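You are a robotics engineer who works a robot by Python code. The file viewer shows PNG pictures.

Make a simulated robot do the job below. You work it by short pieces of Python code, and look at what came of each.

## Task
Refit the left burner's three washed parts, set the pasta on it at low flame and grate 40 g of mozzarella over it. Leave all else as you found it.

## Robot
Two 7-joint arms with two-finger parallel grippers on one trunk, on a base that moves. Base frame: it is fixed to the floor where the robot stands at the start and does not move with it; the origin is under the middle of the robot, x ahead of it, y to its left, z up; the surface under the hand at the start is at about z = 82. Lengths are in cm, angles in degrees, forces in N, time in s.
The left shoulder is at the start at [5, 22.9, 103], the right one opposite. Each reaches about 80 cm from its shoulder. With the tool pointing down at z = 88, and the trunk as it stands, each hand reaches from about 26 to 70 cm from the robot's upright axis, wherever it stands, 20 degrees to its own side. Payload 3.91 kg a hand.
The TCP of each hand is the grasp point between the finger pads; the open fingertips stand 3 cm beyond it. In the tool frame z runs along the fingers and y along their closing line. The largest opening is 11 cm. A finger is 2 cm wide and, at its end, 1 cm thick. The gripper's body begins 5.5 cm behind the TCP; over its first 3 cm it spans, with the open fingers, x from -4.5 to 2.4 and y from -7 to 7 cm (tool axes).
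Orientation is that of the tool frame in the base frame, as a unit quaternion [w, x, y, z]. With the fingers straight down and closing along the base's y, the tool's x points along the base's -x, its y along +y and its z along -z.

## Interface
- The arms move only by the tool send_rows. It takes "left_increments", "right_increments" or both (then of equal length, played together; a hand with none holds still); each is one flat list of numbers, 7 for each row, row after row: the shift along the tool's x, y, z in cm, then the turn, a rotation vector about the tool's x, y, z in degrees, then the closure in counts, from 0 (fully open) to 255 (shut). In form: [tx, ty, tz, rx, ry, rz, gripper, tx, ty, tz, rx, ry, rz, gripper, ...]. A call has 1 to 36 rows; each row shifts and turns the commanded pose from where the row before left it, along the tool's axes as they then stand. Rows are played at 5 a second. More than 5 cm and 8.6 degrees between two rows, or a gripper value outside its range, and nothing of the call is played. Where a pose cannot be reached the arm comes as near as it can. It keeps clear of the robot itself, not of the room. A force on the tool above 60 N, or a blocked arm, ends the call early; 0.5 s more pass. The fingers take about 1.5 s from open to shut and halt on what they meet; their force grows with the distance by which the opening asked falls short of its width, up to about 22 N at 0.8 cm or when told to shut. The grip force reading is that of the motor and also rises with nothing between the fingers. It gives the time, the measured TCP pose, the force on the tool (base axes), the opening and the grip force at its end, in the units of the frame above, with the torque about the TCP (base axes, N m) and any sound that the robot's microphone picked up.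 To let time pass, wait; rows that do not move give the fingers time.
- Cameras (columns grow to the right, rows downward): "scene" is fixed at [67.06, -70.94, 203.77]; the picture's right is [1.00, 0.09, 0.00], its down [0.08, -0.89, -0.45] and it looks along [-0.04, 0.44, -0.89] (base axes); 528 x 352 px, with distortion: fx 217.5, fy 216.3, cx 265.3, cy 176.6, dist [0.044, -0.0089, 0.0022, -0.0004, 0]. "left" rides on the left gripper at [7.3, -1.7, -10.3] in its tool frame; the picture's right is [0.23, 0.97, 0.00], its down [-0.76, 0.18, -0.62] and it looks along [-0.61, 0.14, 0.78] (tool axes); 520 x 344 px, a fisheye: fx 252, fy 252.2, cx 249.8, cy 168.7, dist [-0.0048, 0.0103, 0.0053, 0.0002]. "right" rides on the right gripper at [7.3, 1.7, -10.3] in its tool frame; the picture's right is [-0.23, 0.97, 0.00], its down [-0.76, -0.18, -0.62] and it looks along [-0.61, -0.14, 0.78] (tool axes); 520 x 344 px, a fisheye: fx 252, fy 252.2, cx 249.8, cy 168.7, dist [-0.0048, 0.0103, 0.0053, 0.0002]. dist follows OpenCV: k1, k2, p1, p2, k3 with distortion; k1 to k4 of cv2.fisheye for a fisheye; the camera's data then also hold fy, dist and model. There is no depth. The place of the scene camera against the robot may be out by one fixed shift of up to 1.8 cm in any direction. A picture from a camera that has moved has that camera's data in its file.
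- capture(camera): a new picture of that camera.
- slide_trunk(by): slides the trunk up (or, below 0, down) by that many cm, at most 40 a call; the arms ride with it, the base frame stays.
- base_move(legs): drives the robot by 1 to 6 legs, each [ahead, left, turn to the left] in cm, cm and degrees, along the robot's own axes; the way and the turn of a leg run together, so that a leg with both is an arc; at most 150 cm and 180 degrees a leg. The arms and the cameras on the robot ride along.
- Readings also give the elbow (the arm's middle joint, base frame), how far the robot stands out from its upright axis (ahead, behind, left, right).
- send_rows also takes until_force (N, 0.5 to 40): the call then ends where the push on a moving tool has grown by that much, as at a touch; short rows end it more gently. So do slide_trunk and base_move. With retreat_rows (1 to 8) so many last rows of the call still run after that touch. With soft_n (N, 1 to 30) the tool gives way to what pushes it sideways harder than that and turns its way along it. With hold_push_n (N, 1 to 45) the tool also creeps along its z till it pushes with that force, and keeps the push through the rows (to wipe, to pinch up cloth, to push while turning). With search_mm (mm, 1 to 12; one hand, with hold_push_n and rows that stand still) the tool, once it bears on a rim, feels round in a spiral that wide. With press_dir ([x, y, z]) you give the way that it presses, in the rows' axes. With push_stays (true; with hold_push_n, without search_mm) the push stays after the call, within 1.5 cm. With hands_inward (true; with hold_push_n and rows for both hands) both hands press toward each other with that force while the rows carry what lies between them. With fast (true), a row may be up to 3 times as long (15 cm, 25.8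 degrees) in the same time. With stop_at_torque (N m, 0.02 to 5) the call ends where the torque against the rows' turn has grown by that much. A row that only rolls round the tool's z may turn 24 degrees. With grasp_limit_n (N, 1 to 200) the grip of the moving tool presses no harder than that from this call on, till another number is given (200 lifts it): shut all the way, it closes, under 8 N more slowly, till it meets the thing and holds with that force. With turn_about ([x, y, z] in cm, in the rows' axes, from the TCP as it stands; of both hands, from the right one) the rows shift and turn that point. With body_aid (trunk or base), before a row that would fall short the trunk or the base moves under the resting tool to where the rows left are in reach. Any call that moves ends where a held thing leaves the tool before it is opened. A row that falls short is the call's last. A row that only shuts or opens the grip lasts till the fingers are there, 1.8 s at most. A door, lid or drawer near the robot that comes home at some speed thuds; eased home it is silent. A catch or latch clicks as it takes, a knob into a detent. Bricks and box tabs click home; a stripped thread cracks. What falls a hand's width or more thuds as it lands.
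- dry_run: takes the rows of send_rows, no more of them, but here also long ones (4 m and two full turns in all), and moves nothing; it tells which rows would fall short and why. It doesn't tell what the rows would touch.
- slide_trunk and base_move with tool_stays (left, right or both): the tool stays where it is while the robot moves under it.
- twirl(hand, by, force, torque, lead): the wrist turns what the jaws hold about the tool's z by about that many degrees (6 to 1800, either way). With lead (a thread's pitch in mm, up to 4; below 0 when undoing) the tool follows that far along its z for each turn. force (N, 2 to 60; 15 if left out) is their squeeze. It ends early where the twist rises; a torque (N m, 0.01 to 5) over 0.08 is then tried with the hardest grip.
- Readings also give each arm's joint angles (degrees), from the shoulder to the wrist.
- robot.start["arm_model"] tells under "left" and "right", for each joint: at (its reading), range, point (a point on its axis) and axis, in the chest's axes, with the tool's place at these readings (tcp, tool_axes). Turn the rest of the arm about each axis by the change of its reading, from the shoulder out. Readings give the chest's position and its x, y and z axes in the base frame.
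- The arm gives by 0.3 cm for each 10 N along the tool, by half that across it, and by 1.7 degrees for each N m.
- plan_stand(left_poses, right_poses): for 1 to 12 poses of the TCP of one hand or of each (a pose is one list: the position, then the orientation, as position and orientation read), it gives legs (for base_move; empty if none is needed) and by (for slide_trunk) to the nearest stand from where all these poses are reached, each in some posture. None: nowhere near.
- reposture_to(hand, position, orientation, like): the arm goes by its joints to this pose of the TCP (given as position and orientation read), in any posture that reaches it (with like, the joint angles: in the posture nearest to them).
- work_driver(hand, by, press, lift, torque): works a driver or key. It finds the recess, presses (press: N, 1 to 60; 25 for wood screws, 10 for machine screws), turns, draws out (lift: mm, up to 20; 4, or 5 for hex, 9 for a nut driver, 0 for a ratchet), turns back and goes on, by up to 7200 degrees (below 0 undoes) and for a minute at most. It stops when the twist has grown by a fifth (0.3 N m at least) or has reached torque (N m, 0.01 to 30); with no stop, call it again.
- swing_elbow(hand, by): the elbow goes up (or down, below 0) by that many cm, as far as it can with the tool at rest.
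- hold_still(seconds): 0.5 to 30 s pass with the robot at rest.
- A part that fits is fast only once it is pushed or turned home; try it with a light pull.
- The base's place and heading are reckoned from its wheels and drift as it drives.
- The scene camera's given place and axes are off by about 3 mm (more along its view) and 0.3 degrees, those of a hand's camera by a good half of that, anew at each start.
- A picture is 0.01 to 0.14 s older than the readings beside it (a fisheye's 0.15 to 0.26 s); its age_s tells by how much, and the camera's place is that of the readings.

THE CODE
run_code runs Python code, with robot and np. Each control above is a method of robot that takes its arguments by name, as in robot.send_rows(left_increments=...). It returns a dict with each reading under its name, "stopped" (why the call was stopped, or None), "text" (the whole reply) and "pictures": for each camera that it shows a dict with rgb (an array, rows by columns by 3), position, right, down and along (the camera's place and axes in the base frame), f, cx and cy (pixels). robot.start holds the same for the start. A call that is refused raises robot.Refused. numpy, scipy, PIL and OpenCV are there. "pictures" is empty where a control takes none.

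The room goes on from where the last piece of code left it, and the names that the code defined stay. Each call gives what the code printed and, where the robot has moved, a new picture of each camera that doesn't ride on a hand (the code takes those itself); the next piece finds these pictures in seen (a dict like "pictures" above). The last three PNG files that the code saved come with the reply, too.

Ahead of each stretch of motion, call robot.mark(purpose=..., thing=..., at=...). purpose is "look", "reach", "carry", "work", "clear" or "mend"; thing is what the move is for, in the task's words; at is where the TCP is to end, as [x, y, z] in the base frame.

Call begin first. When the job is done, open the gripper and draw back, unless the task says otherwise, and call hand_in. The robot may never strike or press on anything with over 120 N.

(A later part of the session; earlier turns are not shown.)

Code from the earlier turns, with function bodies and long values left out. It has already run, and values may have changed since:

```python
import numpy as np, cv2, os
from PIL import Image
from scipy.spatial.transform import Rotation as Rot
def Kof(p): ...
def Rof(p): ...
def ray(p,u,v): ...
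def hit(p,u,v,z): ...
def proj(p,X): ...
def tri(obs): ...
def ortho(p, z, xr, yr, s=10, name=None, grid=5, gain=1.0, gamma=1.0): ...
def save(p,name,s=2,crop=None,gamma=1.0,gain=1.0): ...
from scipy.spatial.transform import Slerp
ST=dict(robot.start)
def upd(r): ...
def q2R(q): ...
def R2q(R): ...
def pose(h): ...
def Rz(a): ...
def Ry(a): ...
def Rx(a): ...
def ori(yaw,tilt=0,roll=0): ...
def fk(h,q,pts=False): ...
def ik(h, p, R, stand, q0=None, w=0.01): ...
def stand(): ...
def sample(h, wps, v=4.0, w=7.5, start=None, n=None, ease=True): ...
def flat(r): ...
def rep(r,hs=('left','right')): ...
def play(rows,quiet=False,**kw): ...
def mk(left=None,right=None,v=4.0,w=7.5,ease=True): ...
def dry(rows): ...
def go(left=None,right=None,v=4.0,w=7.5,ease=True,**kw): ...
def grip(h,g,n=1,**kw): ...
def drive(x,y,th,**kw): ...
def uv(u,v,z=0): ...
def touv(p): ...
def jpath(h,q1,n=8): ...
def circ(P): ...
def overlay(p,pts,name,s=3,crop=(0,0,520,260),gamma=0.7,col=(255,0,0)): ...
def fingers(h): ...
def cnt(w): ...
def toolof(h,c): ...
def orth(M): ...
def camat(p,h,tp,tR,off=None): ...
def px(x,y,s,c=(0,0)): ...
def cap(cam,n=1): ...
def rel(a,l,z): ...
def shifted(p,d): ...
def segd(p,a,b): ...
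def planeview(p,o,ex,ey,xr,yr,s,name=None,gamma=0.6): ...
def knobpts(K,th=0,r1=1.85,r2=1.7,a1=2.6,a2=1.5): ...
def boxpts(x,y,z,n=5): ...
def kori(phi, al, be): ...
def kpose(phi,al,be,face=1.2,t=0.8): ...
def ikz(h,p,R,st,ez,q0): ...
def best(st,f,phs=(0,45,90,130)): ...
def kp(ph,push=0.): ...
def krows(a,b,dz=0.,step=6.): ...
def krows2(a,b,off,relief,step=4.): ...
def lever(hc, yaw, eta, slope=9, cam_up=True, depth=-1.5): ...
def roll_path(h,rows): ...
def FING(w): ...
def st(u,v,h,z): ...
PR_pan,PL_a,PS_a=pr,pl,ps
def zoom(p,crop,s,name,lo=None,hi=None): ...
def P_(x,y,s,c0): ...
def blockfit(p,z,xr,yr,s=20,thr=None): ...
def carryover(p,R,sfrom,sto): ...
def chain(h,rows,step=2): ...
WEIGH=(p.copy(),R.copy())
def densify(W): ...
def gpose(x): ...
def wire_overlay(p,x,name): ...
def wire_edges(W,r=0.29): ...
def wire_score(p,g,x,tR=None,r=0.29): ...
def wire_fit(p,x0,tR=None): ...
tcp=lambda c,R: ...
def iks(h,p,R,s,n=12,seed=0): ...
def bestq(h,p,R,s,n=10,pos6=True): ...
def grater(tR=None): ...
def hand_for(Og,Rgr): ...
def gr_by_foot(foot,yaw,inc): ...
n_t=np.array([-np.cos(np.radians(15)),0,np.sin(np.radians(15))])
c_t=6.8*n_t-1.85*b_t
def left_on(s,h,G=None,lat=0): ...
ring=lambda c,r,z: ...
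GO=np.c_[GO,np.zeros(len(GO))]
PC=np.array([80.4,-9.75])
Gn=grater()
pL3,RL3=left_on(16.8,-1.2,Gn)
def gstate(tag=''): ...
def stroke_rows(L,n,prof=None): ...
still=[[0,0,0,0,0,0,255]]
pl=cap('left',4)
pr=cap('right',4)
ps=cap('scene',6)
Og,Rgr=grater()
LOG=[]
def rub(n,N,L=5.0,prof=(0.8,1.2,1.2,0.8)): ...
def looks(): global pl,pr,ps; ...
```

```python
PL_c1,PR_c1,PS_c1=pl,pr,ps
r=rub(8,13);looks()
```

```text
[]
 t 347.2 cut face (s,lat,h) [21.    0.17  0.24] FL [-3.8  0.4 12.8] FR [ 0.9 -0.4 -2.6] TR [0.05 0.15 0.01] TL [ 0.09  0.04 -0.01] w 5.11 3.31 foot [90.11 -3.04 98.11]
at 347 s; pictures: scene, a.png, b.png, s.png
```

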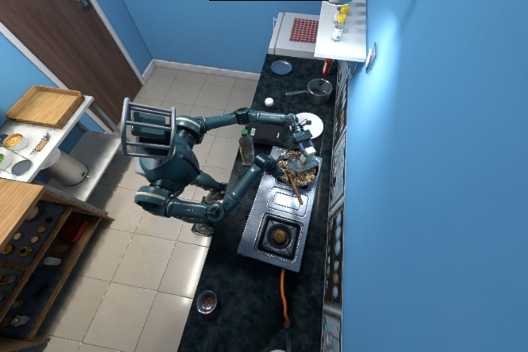

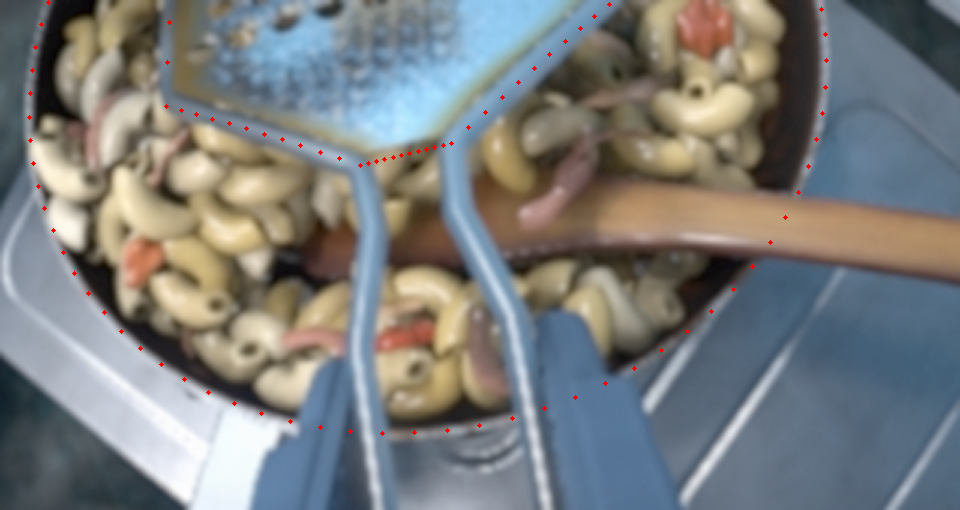

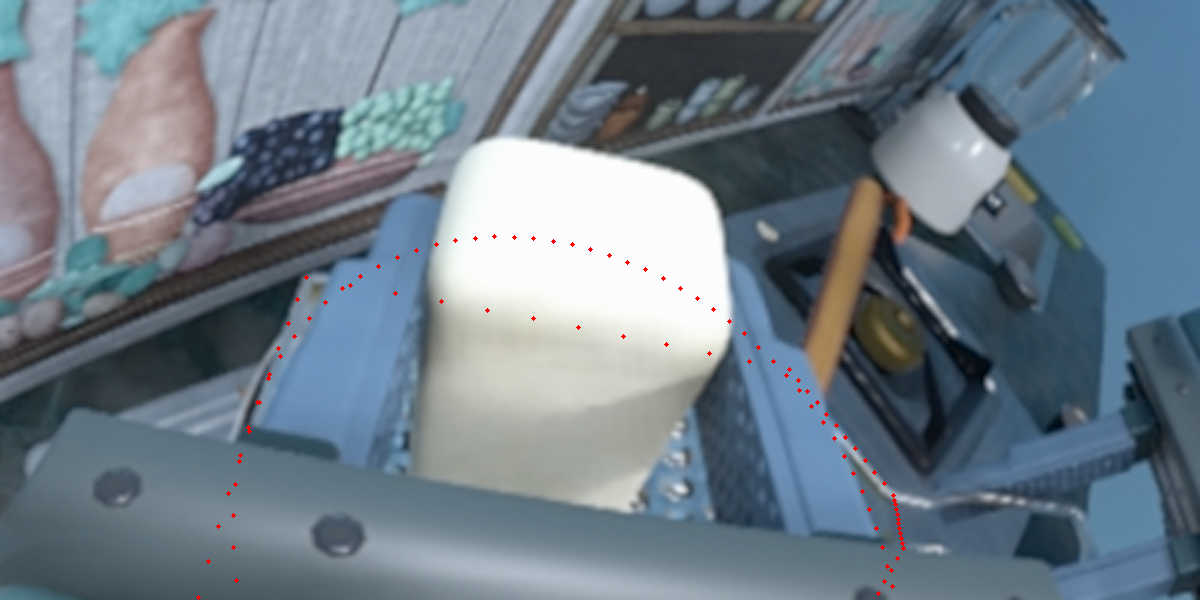

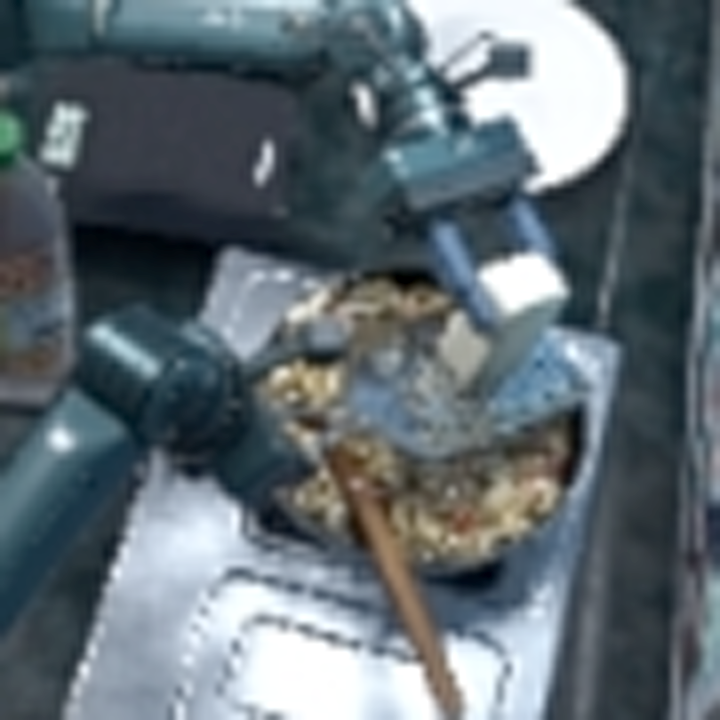

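```python
pl=cap('left',10);pr=cap('right',10);ps=cap('scene',16)
def zz(p,crop,s,g=0.8):
    im=cv2.resize(p['rgb'][crop[1]:crop[3],crop[0]:crop[2]],None,fx=s,fy=s,interpolation=cv2.INTER_CUBIC);return (255*(im/255.)**g).astype(np.uint8)
Image.fromarray(np.vstack([zz(PL_c1,(170,165,320,225),8),zz(pl,(170,165,320,225),8)])).save('a.png')
Image.fromarray(np.vstack([zz(PR_c1,(130,0,330,60),6),zz(pr,(130,0,330,60),6)])).save('b.png')
Image.fromarray(np.hstack([zz(PS_c1,(272,138,325,192),12),zz(ps,(272,138,325,192),12)])).save('c.png')
```

```text
at 347 s; pictures: a.png, b.png, c.png
```

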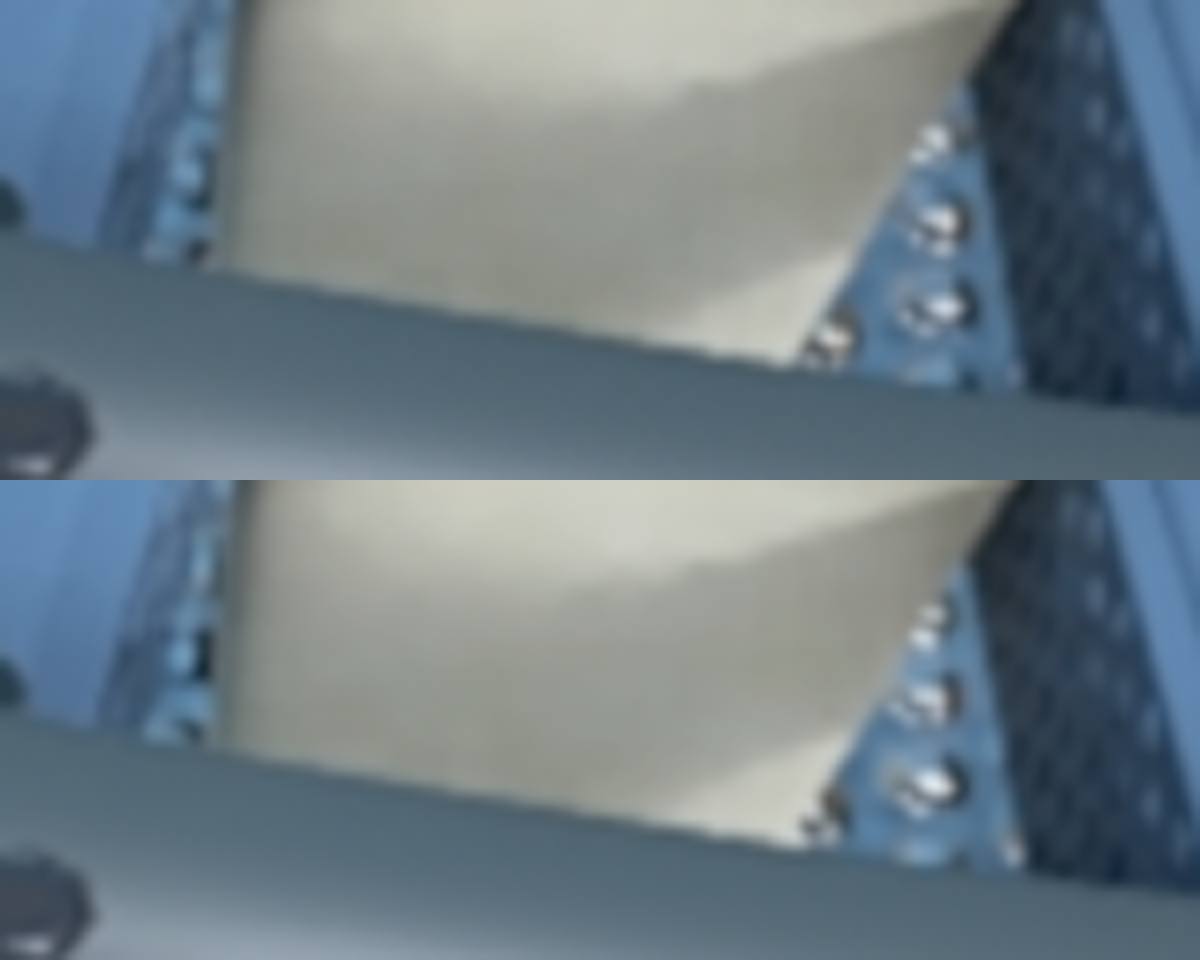

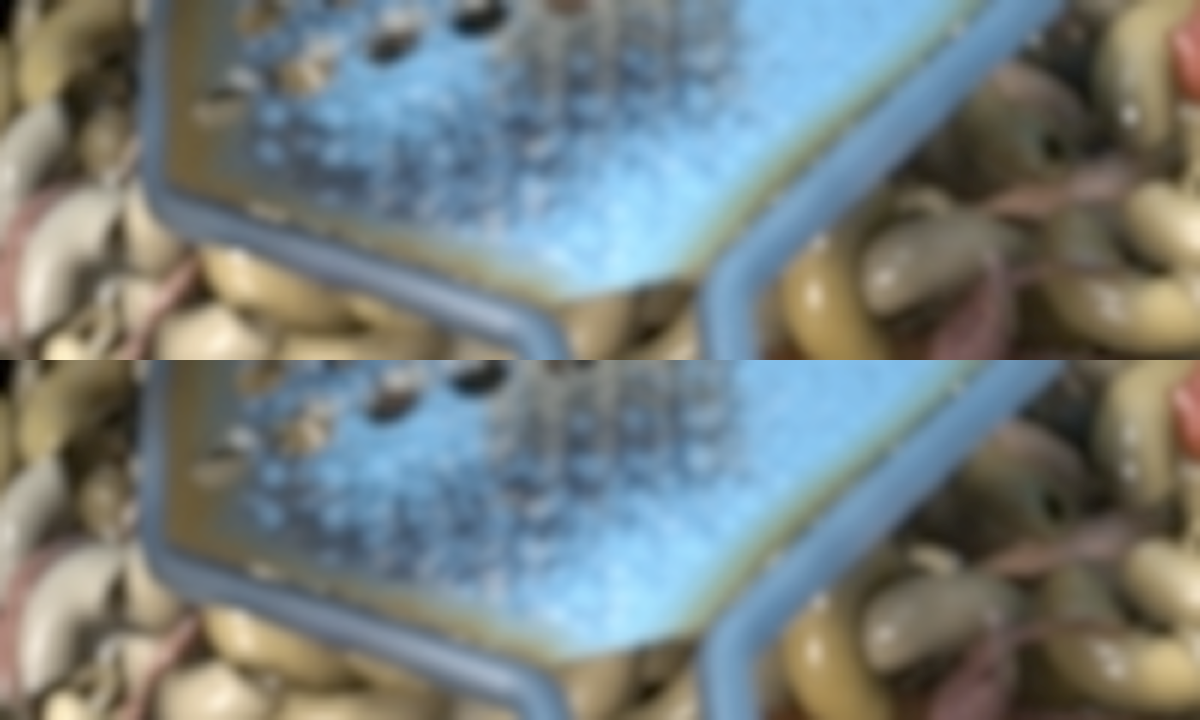

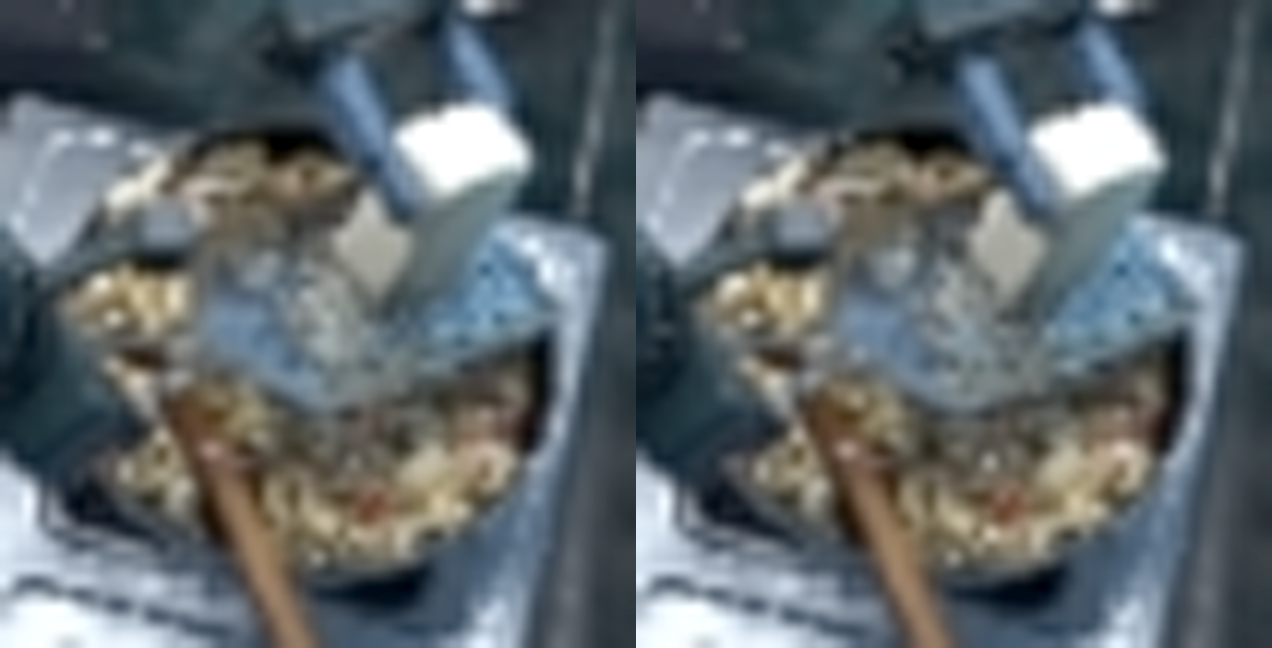

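```python
def to_scale():
    Gn=grater();t,R=pose('left');s=(Gn[1].T@(t+R@c_t-Gn[0]))[0]
    pW,RW=WEIGH
    a=left_on(s-0.5,3.0,Gn,lat=1);b=left_on(s-2,6.5,Gn,lat=9)
    sL=Slerp([0,1],Rot.from_matrix(np.array([b[1],RW])))
    w=[a,(b[0],sL(0.12).as_matrix()),(np.array([66,18,104.]),sL(0.6).as_matrix()),(pW+[0,0,5],sL(0.97).as_matrix()),(pW+[0,0,0.6],RW)]
    rows=mk(left=w,v=3.0,w=7);d=dry(rows)
    if 'every row is in reach' not in d['text']: return None
    robot.mark(purpose='carry',thing='mozzarella to the scale',at=[float(x) for x in pW])
    r=play(rows,quiet=True)
    if r['stopped']: print(r['stopped']);return r
    r=go(left=[(pW+[0,0,-0.4],RW)],v=0.2,ease=False,until_force=2.5,quiet=True);print(pose('left')[0],r['stopped'])
    return r
def weigh():
    global pl
    robot.mark(purpose='work',thing='mozzarella on the scale',at=[float(x) for x in pose('left')[0]])
    grip('left',cnt(6.4),quiet=True);upd(robot.hold_still(seconds=1.5))
    pl=cap('left',4);save(pl,'l.png',2,gamma=0.7)
r=to_scale()
if r and 'force on the tool changed' in (r['stopped'] or ''): weigh()
pr=cap('right',6);ps=cap('scene',10)
save(pr,'r.png',2,gamma=0.7);save(ps,'s.png',10,crop=(245,120,335,200),gamma=0.8)
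```

```text
21 rows: every row is in reach
[61.   21.85 87.51] stopped in row 4 (left hand): the force on the tool changed by as much as was asked; the commanded pose now lies on the row's line, as far along as the tool got
at 355 s; pictures: scene, l.png, r.png, s.png
```

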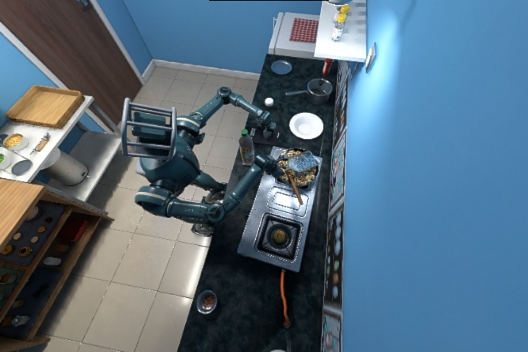

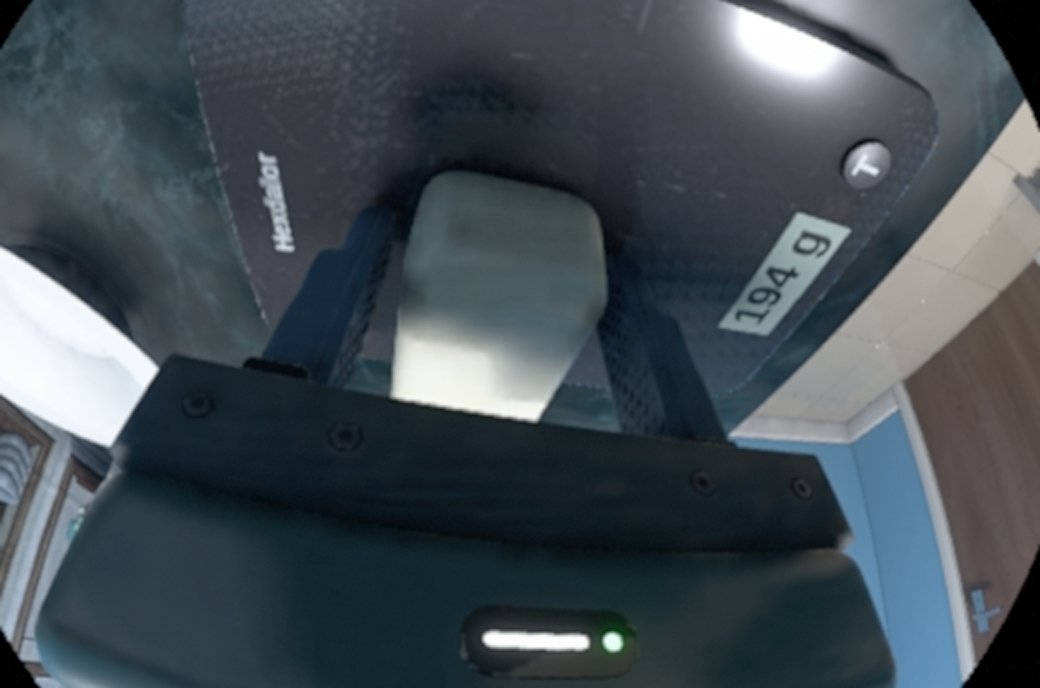

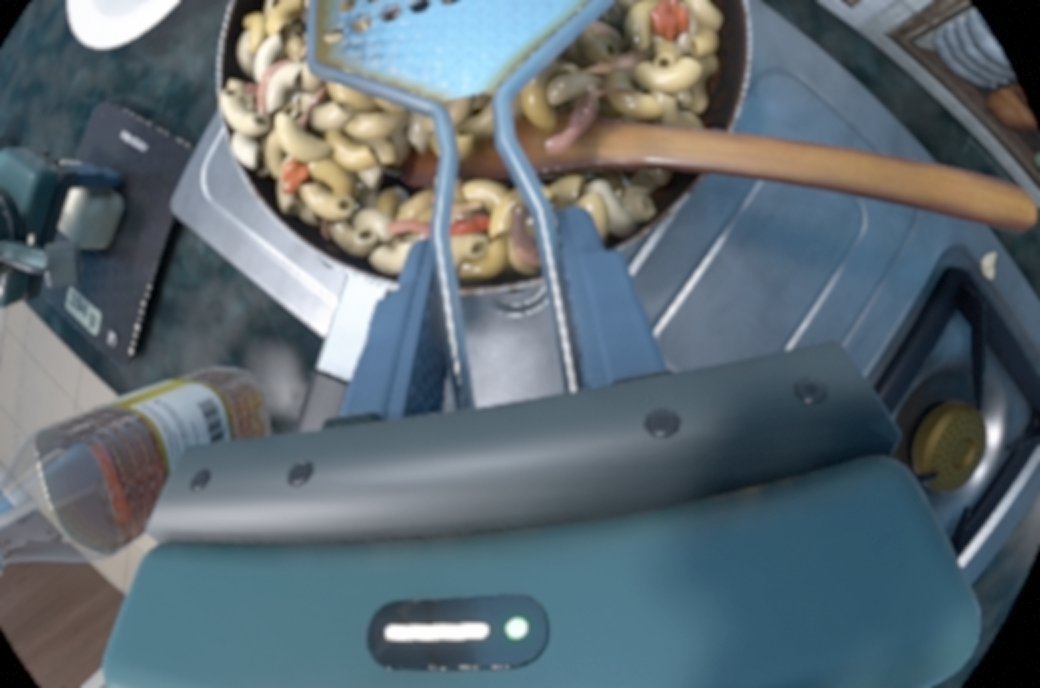

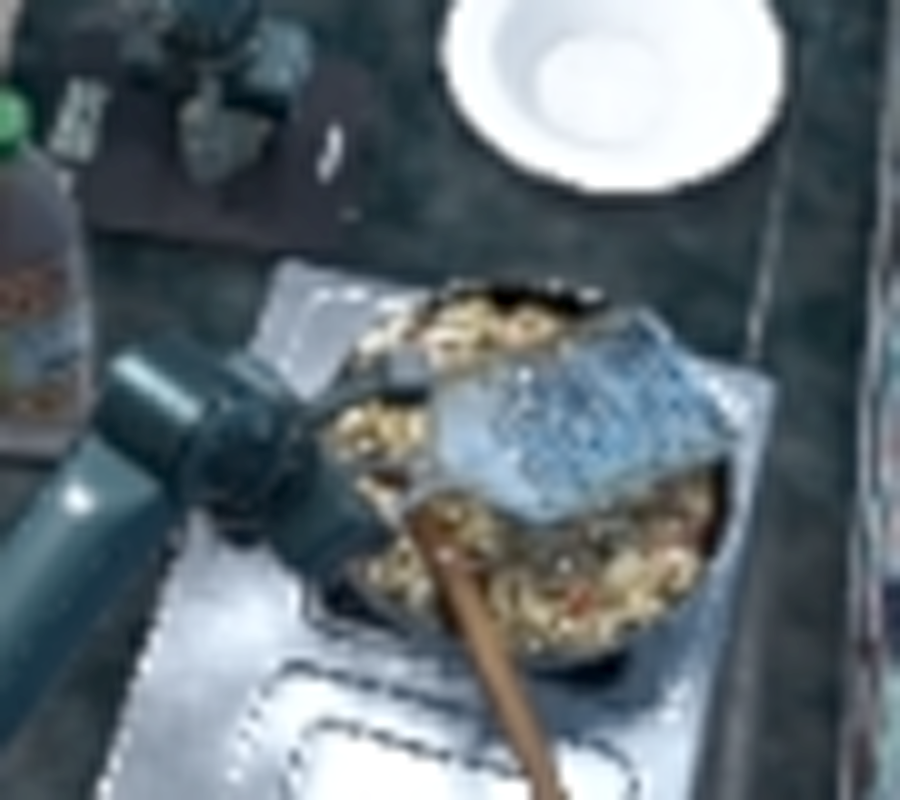

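```python
def to_grater(s0=16.0,h0=0.2):
    robot.mark(purpose='reach',thing='mozzarella',at=[float(x) for x in pose('left')[0]])
    grip('left',255,quiet=True)
    Gn=grater();p,R=pose('left')
    b=left_on(s0+1,6.0+h0,Gn,lat=9);a=left_on(s0,2.6+h0,Gn,lat=1.5);c=left_on(s0,h0+0.7,Gn)
    sL=Slerp([0,1],Rot.from_matrix(np.array([R,c[1]])))
    w=[(p+[0,0,5],sL(0.04).as_matrix()),(np.array([66,18,104.]),sL(0.42).as_matrix()),(b[0],sL(0.9).as_matrix()),a,c]
    rows=mk(left=w,v=3.0,w=7);d=dry(rows)
    if 'every row is in reach' not in d['text']: return None
    robot.mark(purpose='carry',thing='mozzarella to the grater',at=[float(x) for x in c[0]])
    r=play(rows,quiet=True)
    if r['stopped']: print(r['stopped']);return None
    robot.mark(purpose='work',thing='grate mozzarella over the pasta',at=[float(x) for x in left_on(s0+6.3,h0,Gn)[0]])
    r=go(left=[left_on(s0,h0-1.0,Gn)],v=0.25,ease=False,until_force=5,quiet=True);print(r['stopped'])
    return r
PROF=[0.8,1.2,1.2,0.8]
def rub2(n,N=13,L=6.3,first=False):
    # first: the block stands at the top; otherwise at the bottom
    rows=[]
    if first: rows+=still*3
    for i in range(n):
        if not(first and i==0): rows+=stroke_rows(-L,0,PROF)
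        rows+=stroke_rows(L,0,PROF)
    chunks=[];k=31 if first else 32
    while rows: chunks.append(rows[:k]);rows=rows[k:];k=32
    for ch in chunks:
        r=play({'left':np.array(ch,float)},hold_push_n=N,press_dir=[float(x) for x in n_t],quiet=True)
        Og,Rgr=grater();t,R=pose('left');c=Rgr.T@(t+R@c_t-Og)
        known=('time','left_','right_','trunk travel','robot x','chest ','stands out','left joints','right joints','stops so far')
        print(c.round(2),(Rgr.T@(np.array(ST['left_wrist_force'])+[0,0,2])).round(1),ST['left_grip_width'],ST['right_grip_width'],[l for l in r['text'].split('\n') if not l.startswith(known)])
        if r['stopped'] or abs(c[1])>1 or not 21<c[0]<23.2: print('halt',r['stopped']);break
    upd(robot.hold_still(seconds=0.5));c=gstate();LOG.append((n,N,L,c[2]));return r
r=to_grater()
if r and 'force on the tool changed' in (r['stopped'] or ''):
    r=rub2(16,first=True)
looks()
```

```text
21 rows: every row is in reach
stopped in row 5 (left hand): the force on the tool changed by as much as was asked; the commanded pose now lies on the row's line, as far along as the tool got
[21.95  0.01  0.39] [-3.7 -0.1 13.4] 5.13 3.31 []
[21.96 -0.    0.37] [-3.4 -0.  13. ] 5.13 3.31 []
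[21.96 -0.01  0.37] [-4.5  0.8 13.5] 5.13 3.31 []
[21.94 -0.04  0.38] [-3.7  0.3 14.4] 5.13 3.31 []
 t 390.3 cut face (s,lat,h) [21.95 -0.04  0.38] FL [-3.8  0.3 13.9] FR [ 0.7 -0.4 -2.1] TR [0.02 0.03 0.01] TL [ 0.08  0.11 -0.01] w 5.13 3.31 foot [90.01 -2.93 97.96]
at 390 s; pictures: scene, a.png, b.png, s.png
```

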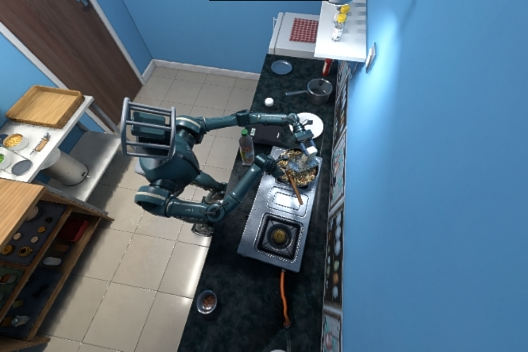

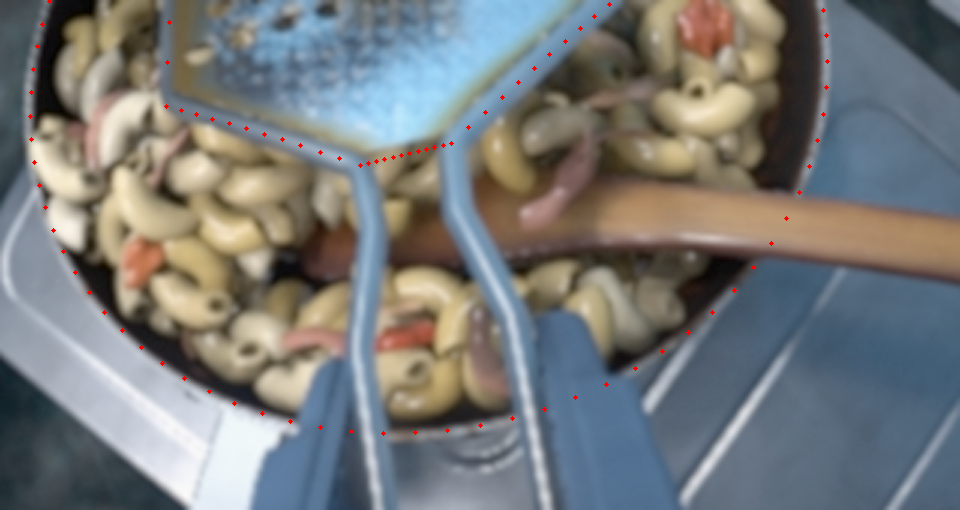

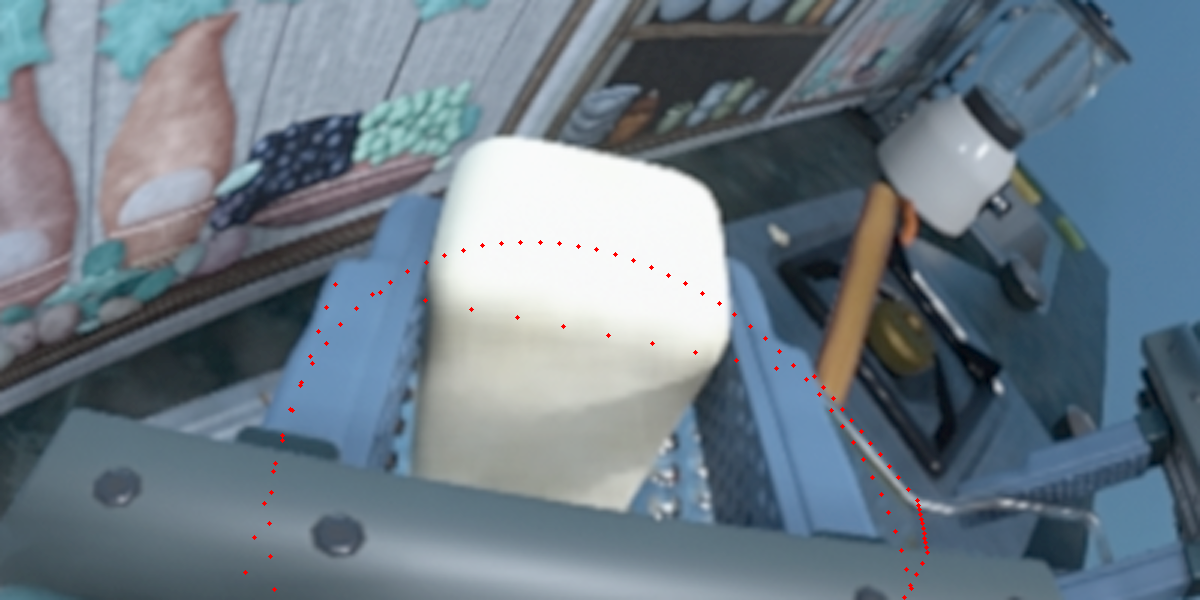

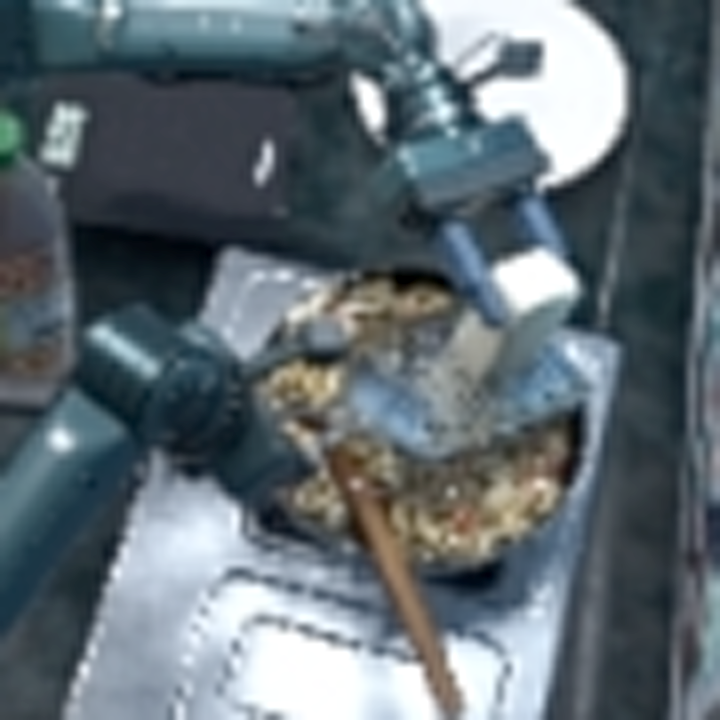

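```python
r=rub2(16)
looks();PS_c2=ps
if not r['stopped']:
    r=to_scale()
    if r and 'force on the tool changed' in (r['stopped'] or ''): weigh()
pr=cap('right',6);ps=cap('scene',10)
save(pr,'r.png',2,gamma=0.7);save(ps,'s.png',10,crop=(245,120,335,200),gamma=0.8)
```

```text
[21.98 -0.02  0.38] [-3.3  0.9 13.3] 5.13 3.31 []
[21.97 -0.01  0.38] [-3.7 -0.4 12. ] 5.13 3.31 []
[21.99 -0.01  0.4 ] [-1.9  0.  14.5] 5.13 3.31 []
[21.97 -0.02  0.39] [-5.  -0.8 13.3] 5.13 3.31 []
 t 418.2 cut face (s,lat,h) [21.98 -0.02  0.38] FL [-3.6  0.3 13.1] FR [ 1.  -0.1 -2.4] TR [ 0.04  0.12 -0.01] TL [ 0.06  0.2  -0.04] w 5.13 3.31 foot [90.01 -2.93 97.96]
21 rows: every row is in reach
[61.13 21.93 87.66] stopped in row 3 (left hand): the force on the tool changed by as much as was asked; the commanded pose now lies on the row's line, as far along as the tool got
at 429 s; pictures: scene, l.png, r.png, s.png
```

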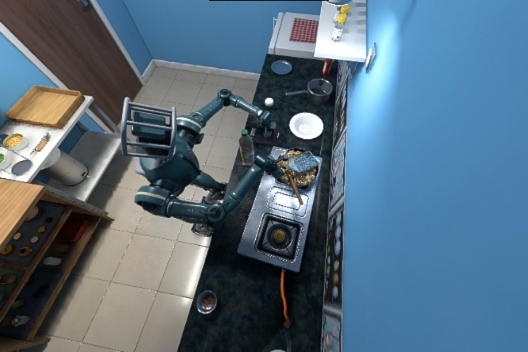

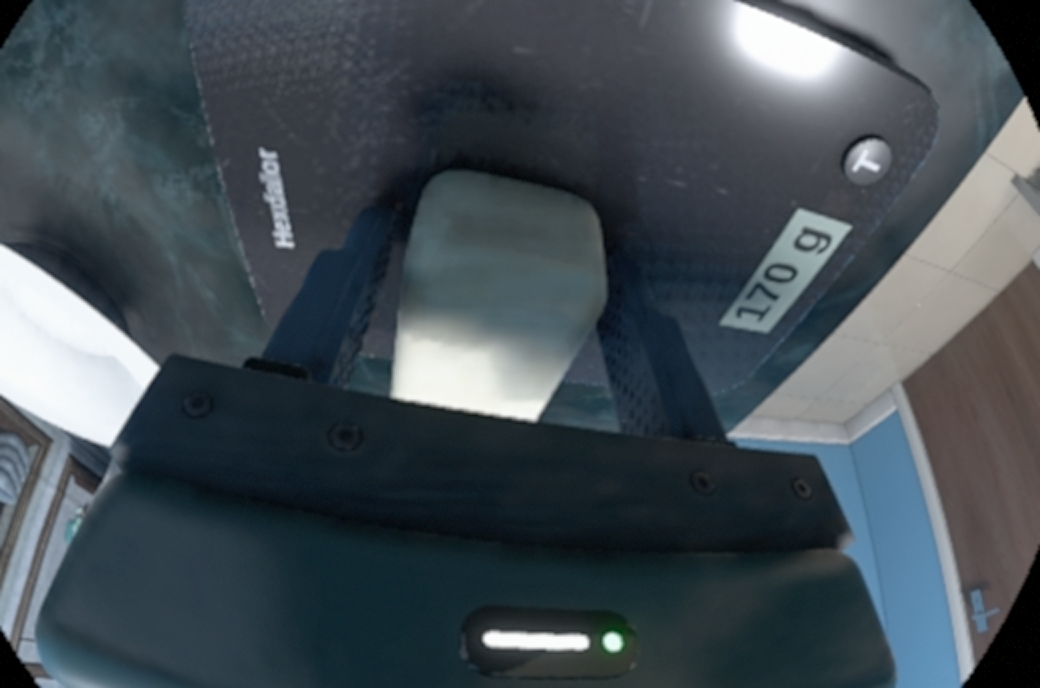

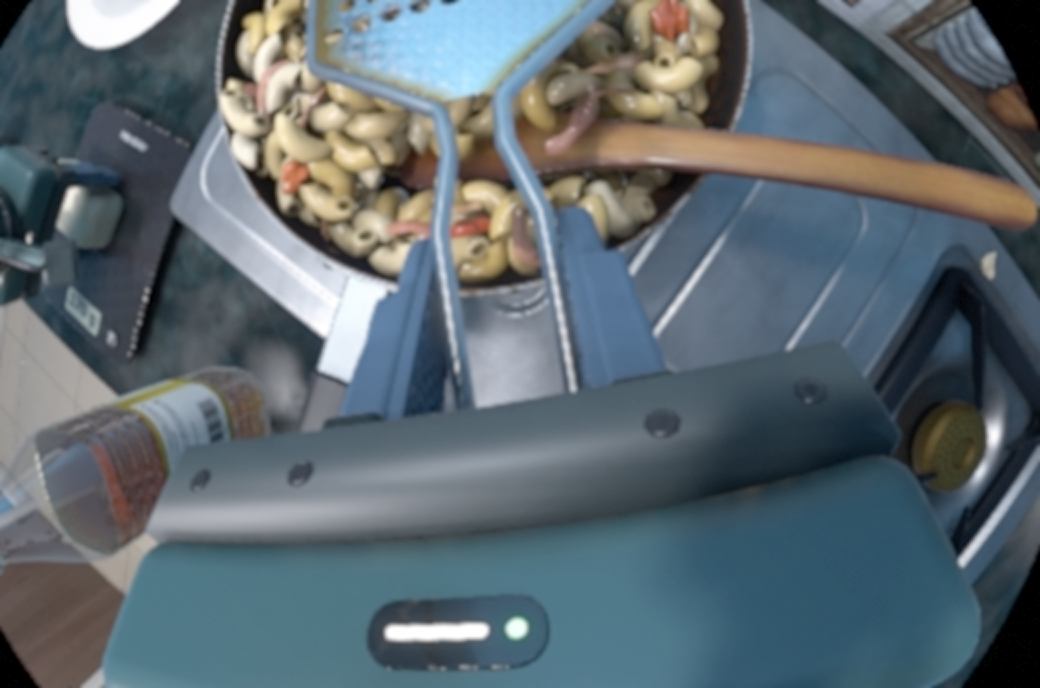

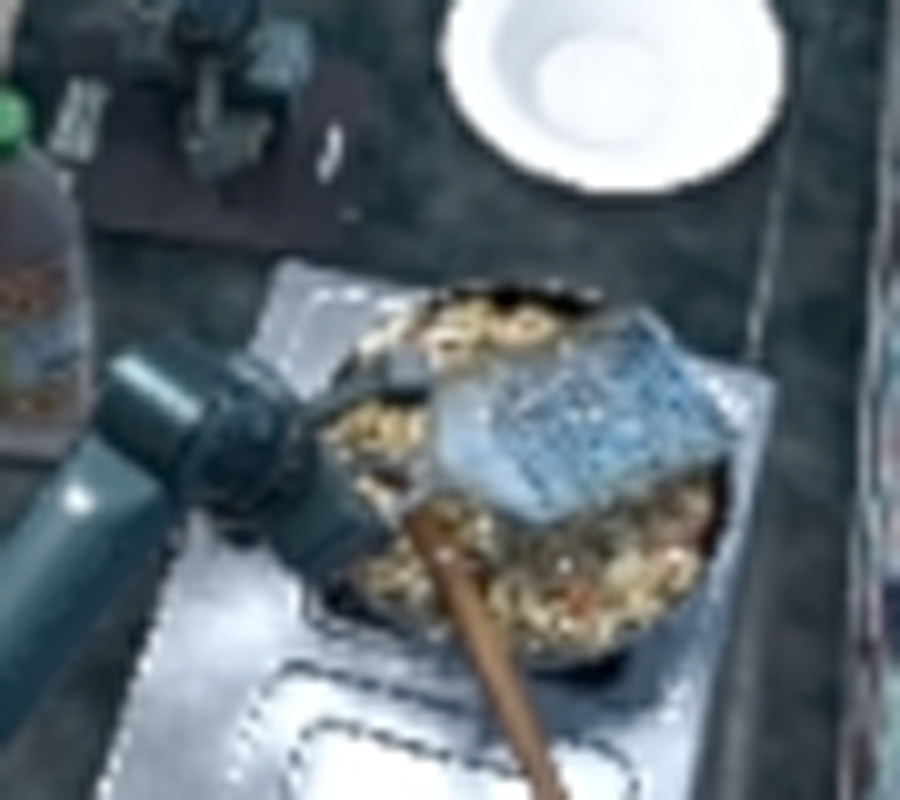

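```python
r=to_grater(h0=0.35)
if r and 'force on the tool changed' in (r['stopped'] or ''):
    r=rub2(14,first=True)
    if not r['stopped']:
        r=to_scale()
        if r and 'force on the tool changed' in (r['stopped'] or ''): weigh()
pr=cap('right',6);ps=cap('scene',10)
ortho(pl,83.8,(47,56),(16,30),s=40,name='a.png',grid=0,gamma=0.8)
save(pr,'r.png',2,gamma=0.7);save(ps,'s.png',10,crop=(245,120,335,200),gamma=0.8)
```

```text
21 rows: every row is in reach
stopped in row 6 (left hand): the force on the tool changed by as much as was asked; the commanded pose now lies on the row's line, as far along as the tool got
[22.    0.17  0.48] [-2.7  0.5 14.3] 5.12 3.31 []
[21.95  0.17  0.48] [-4.8  0.5 13.3] 5.12 3.31 []
[22.01  0.33  0.32] [-3.9  0.7 14.7] 5.12 3.31 []
[22.09  0.29  0.4 ] [-4.6  0.9 13.6] 5.12 3.31 []
 t 460.7 cut face (s,lat,h) [22.09  0.29  0.41] FL [-3.8  0.5 13.6] FR [ 1.4  0.1 -2.3] TR [-0.05  0.11 -0.01] TL [0.02 0.02 0.01] w 5.12 3.31 foot [90.06 -2.97 97.97]
21 rows: every row is in reach
[61.17 21.86 87.76] stopped in row 2 (left hand): the force on the tool changed by as much as was asked; the commanded pose now lies on the row's line, as far along as the tool got
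at 469 s; pictures: scene, a.png, r.png, s.png
```

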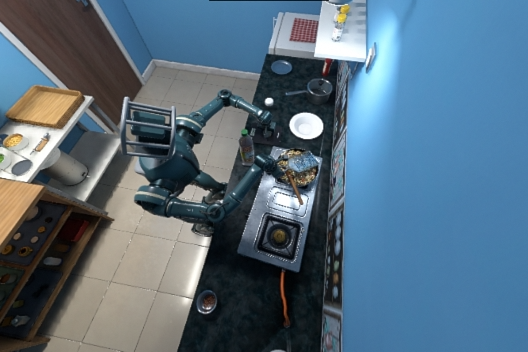

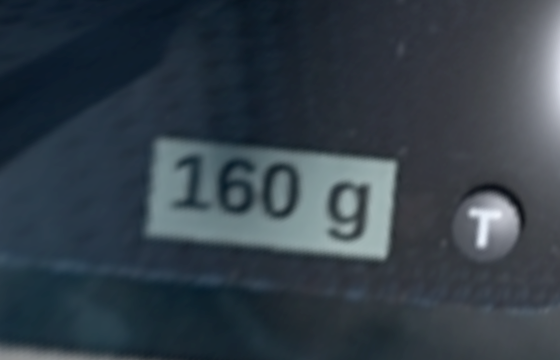

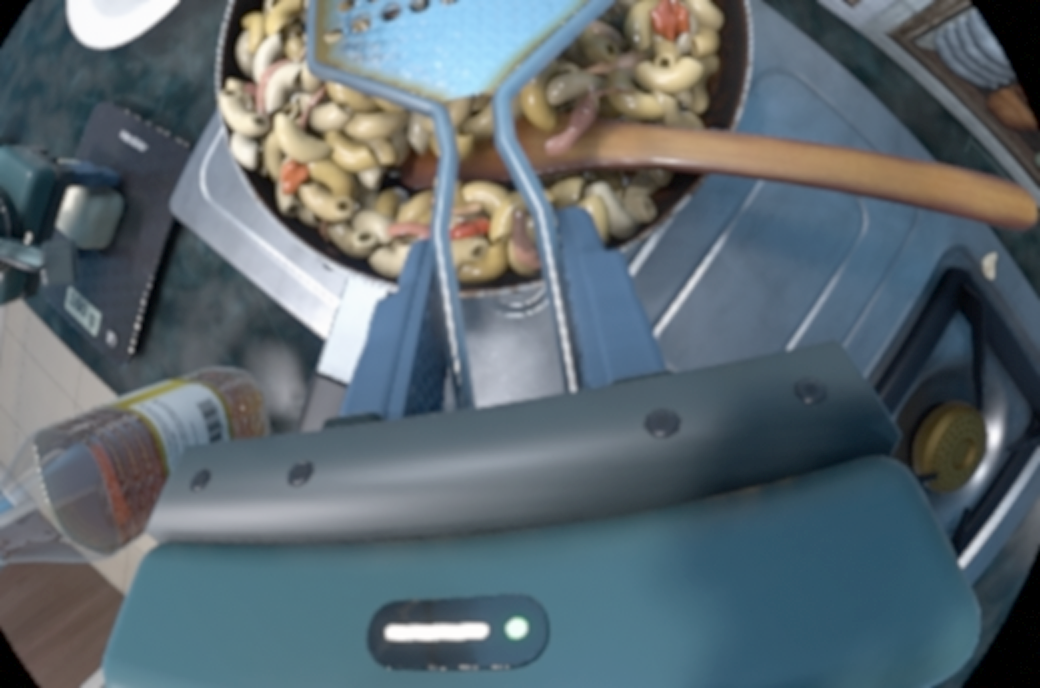

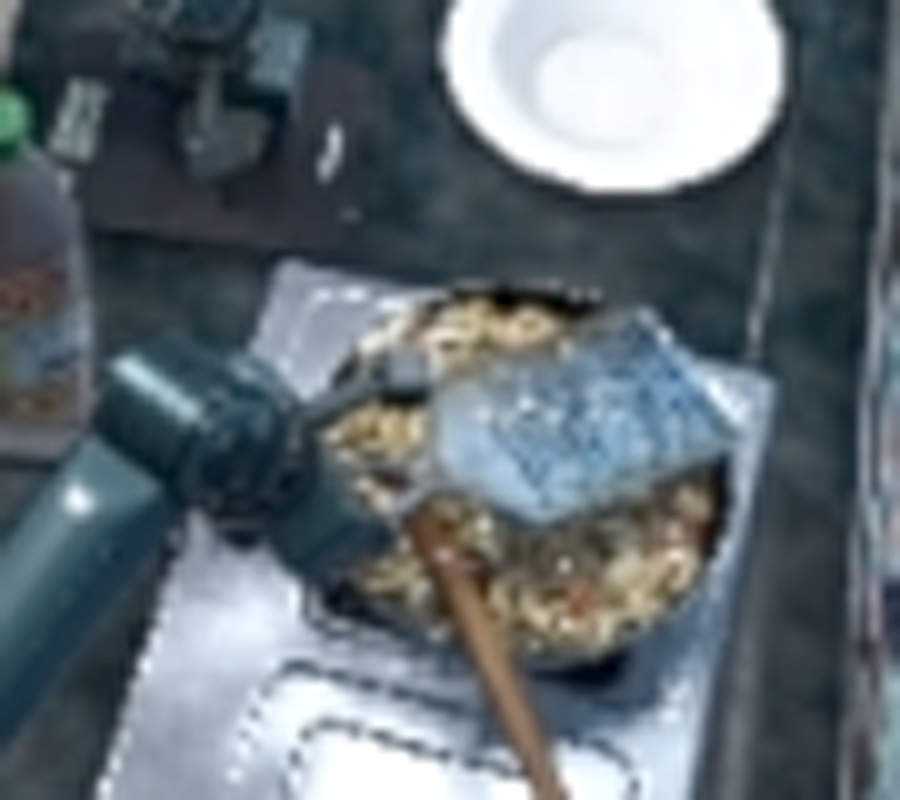

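```python
PS_c3=cap('scene',16)
p,R=pose('right')
pU=np.array([68.0,-19.0,111.0]);RU=ori(32,43)
rows=mk(right=[(p+[-0.3,-0.2,2.5],ori(35,33)),(pU,RU)],v=1.6,w=4);d=dry(rows)
if 'every row is in reach' in d['text']:
    robot.mark(purpose='carry',thing='grater',at=[float(x) for x in pU])
    r=play(rows);upd(robot.hold_still(seconds=1.5));print(ST['right_mean force'],ST['right_torque'])
    pr=cap('right',6);ps=cap('scene',16)
    save(pr,'r.png',2,gamma=0.7)
    Image.fromarray(np.hstack([zz(PS_c3,(272,130,330,192),11),zz(ps,(272,130,330,192),11)])).save('c.png')
```

```text
7 rows: every row is in reach
t 474.9 stopped None base [11.33, -17.63, -6.1] chest z 107.25
right [ 67.95 -19.15 110.96] z [ 0.58  0.36 -0.73] y [ 0.53 -0.85 -0.  ] F [-0.5, -0.2, -1.6] T [-0.07, 0.18, 0.02] w 3.31 21.8 
   q [96.4, 13.0, -65.9, 81.2, -109.1, 78.7, 29.2] el [43.5, -49.12, 111.38]
right joints allow a turn about the tool's z of: [170.0, -200.0]
stops so far: 1
[0.08, 0.31, -0.81] [-0.08, 0.15, 0.01]
at 476 s; pictures: scene, r.png, c.png
```

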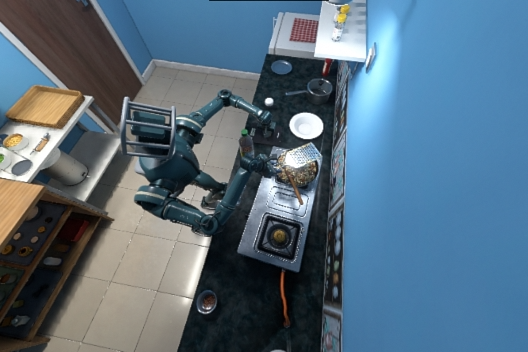

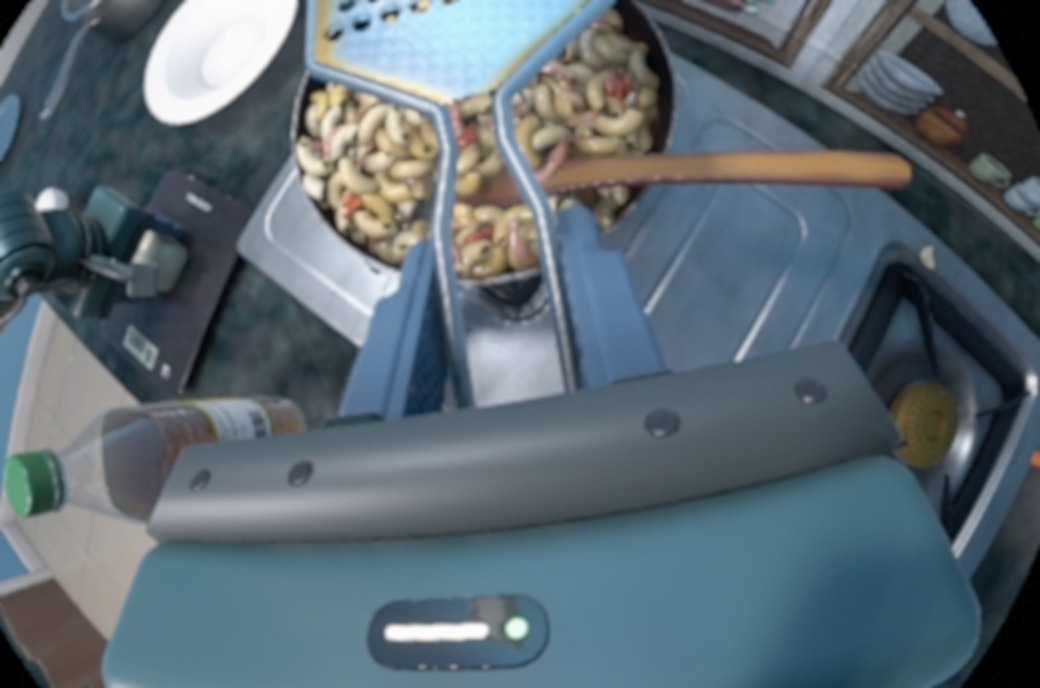

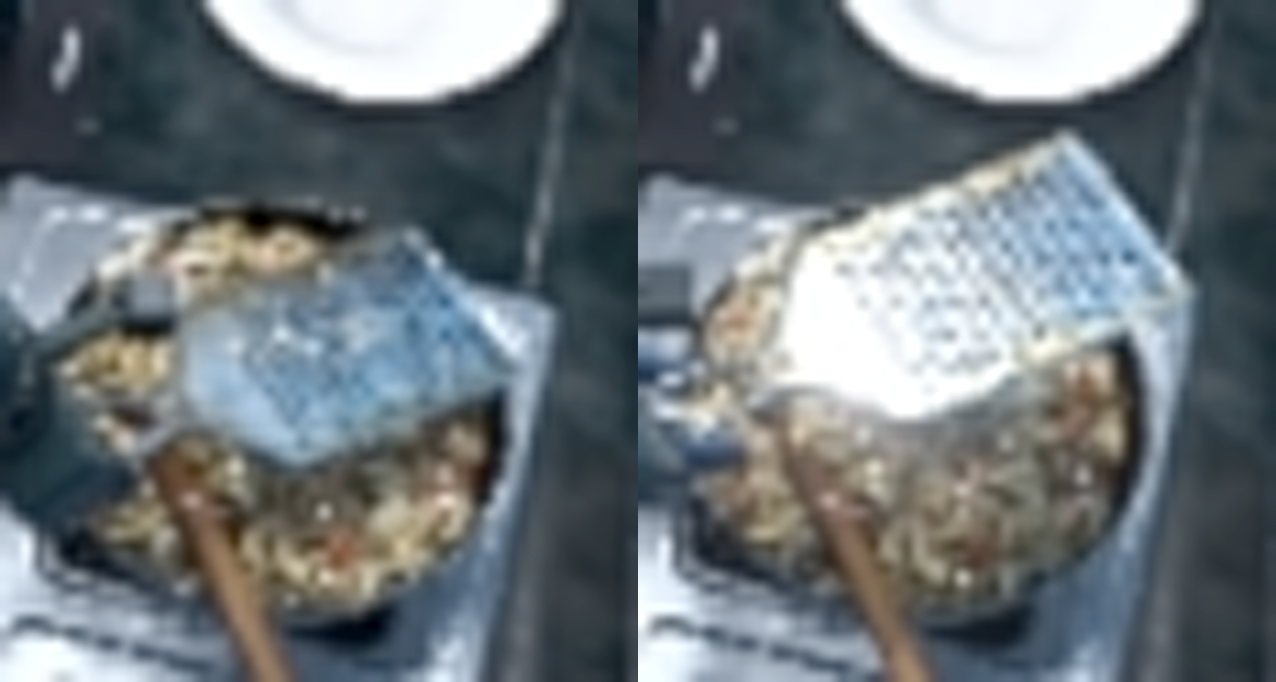

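```python
pM=np.array([58.0,-42.0,108.5]);RM=ori(-8,43)
rows=mk(right=[(np.array([62.5,-30,110.5]),ori(14,43)),(pM,RM)],v=2.8,w=5);d=dry(rows)
if 'every row is in reach' in d['text']:
    robot.mark(purpose='carry',thing='grater',at=[59.4,-72.65,85.1])
    r=play(rows);upd(robot.hold_still(seconds=0.5))
    pr=cap('right',6);ps=cap('scene',16)
    save(pr,'r.png',2,gamma=0.7)
    Image.fromarray(np.hstack([zz(PS_a,(268,130,330,200),11,0.9),zz(ps,(268,130,330,200),11,0.9)])).save('c.png')
```

```text
12 rows: every row is in reach
t 479.1 stopped None base [11.33, -17.63, -6.1] chest z 107.25
right [ 57.86 -41.94 108.55] z [ 0.67 -0.09 -0.74] y [-0.14 -0.99 -0.  ] F [0.8, -0.1, -1.3] T [-0.01, 0.18, 0.03] w 3.31 22.0 
   q [93.9, 47.6, -63.6, 118.0, -114.6, 99.1, 64.1] el [33.66, -64.75, 110.05]
right joints allow a turn about the tool's z of: [110.0, -240.0]
stops so far: 1
at 480 s; pictures: scene, r.png, c.png
```

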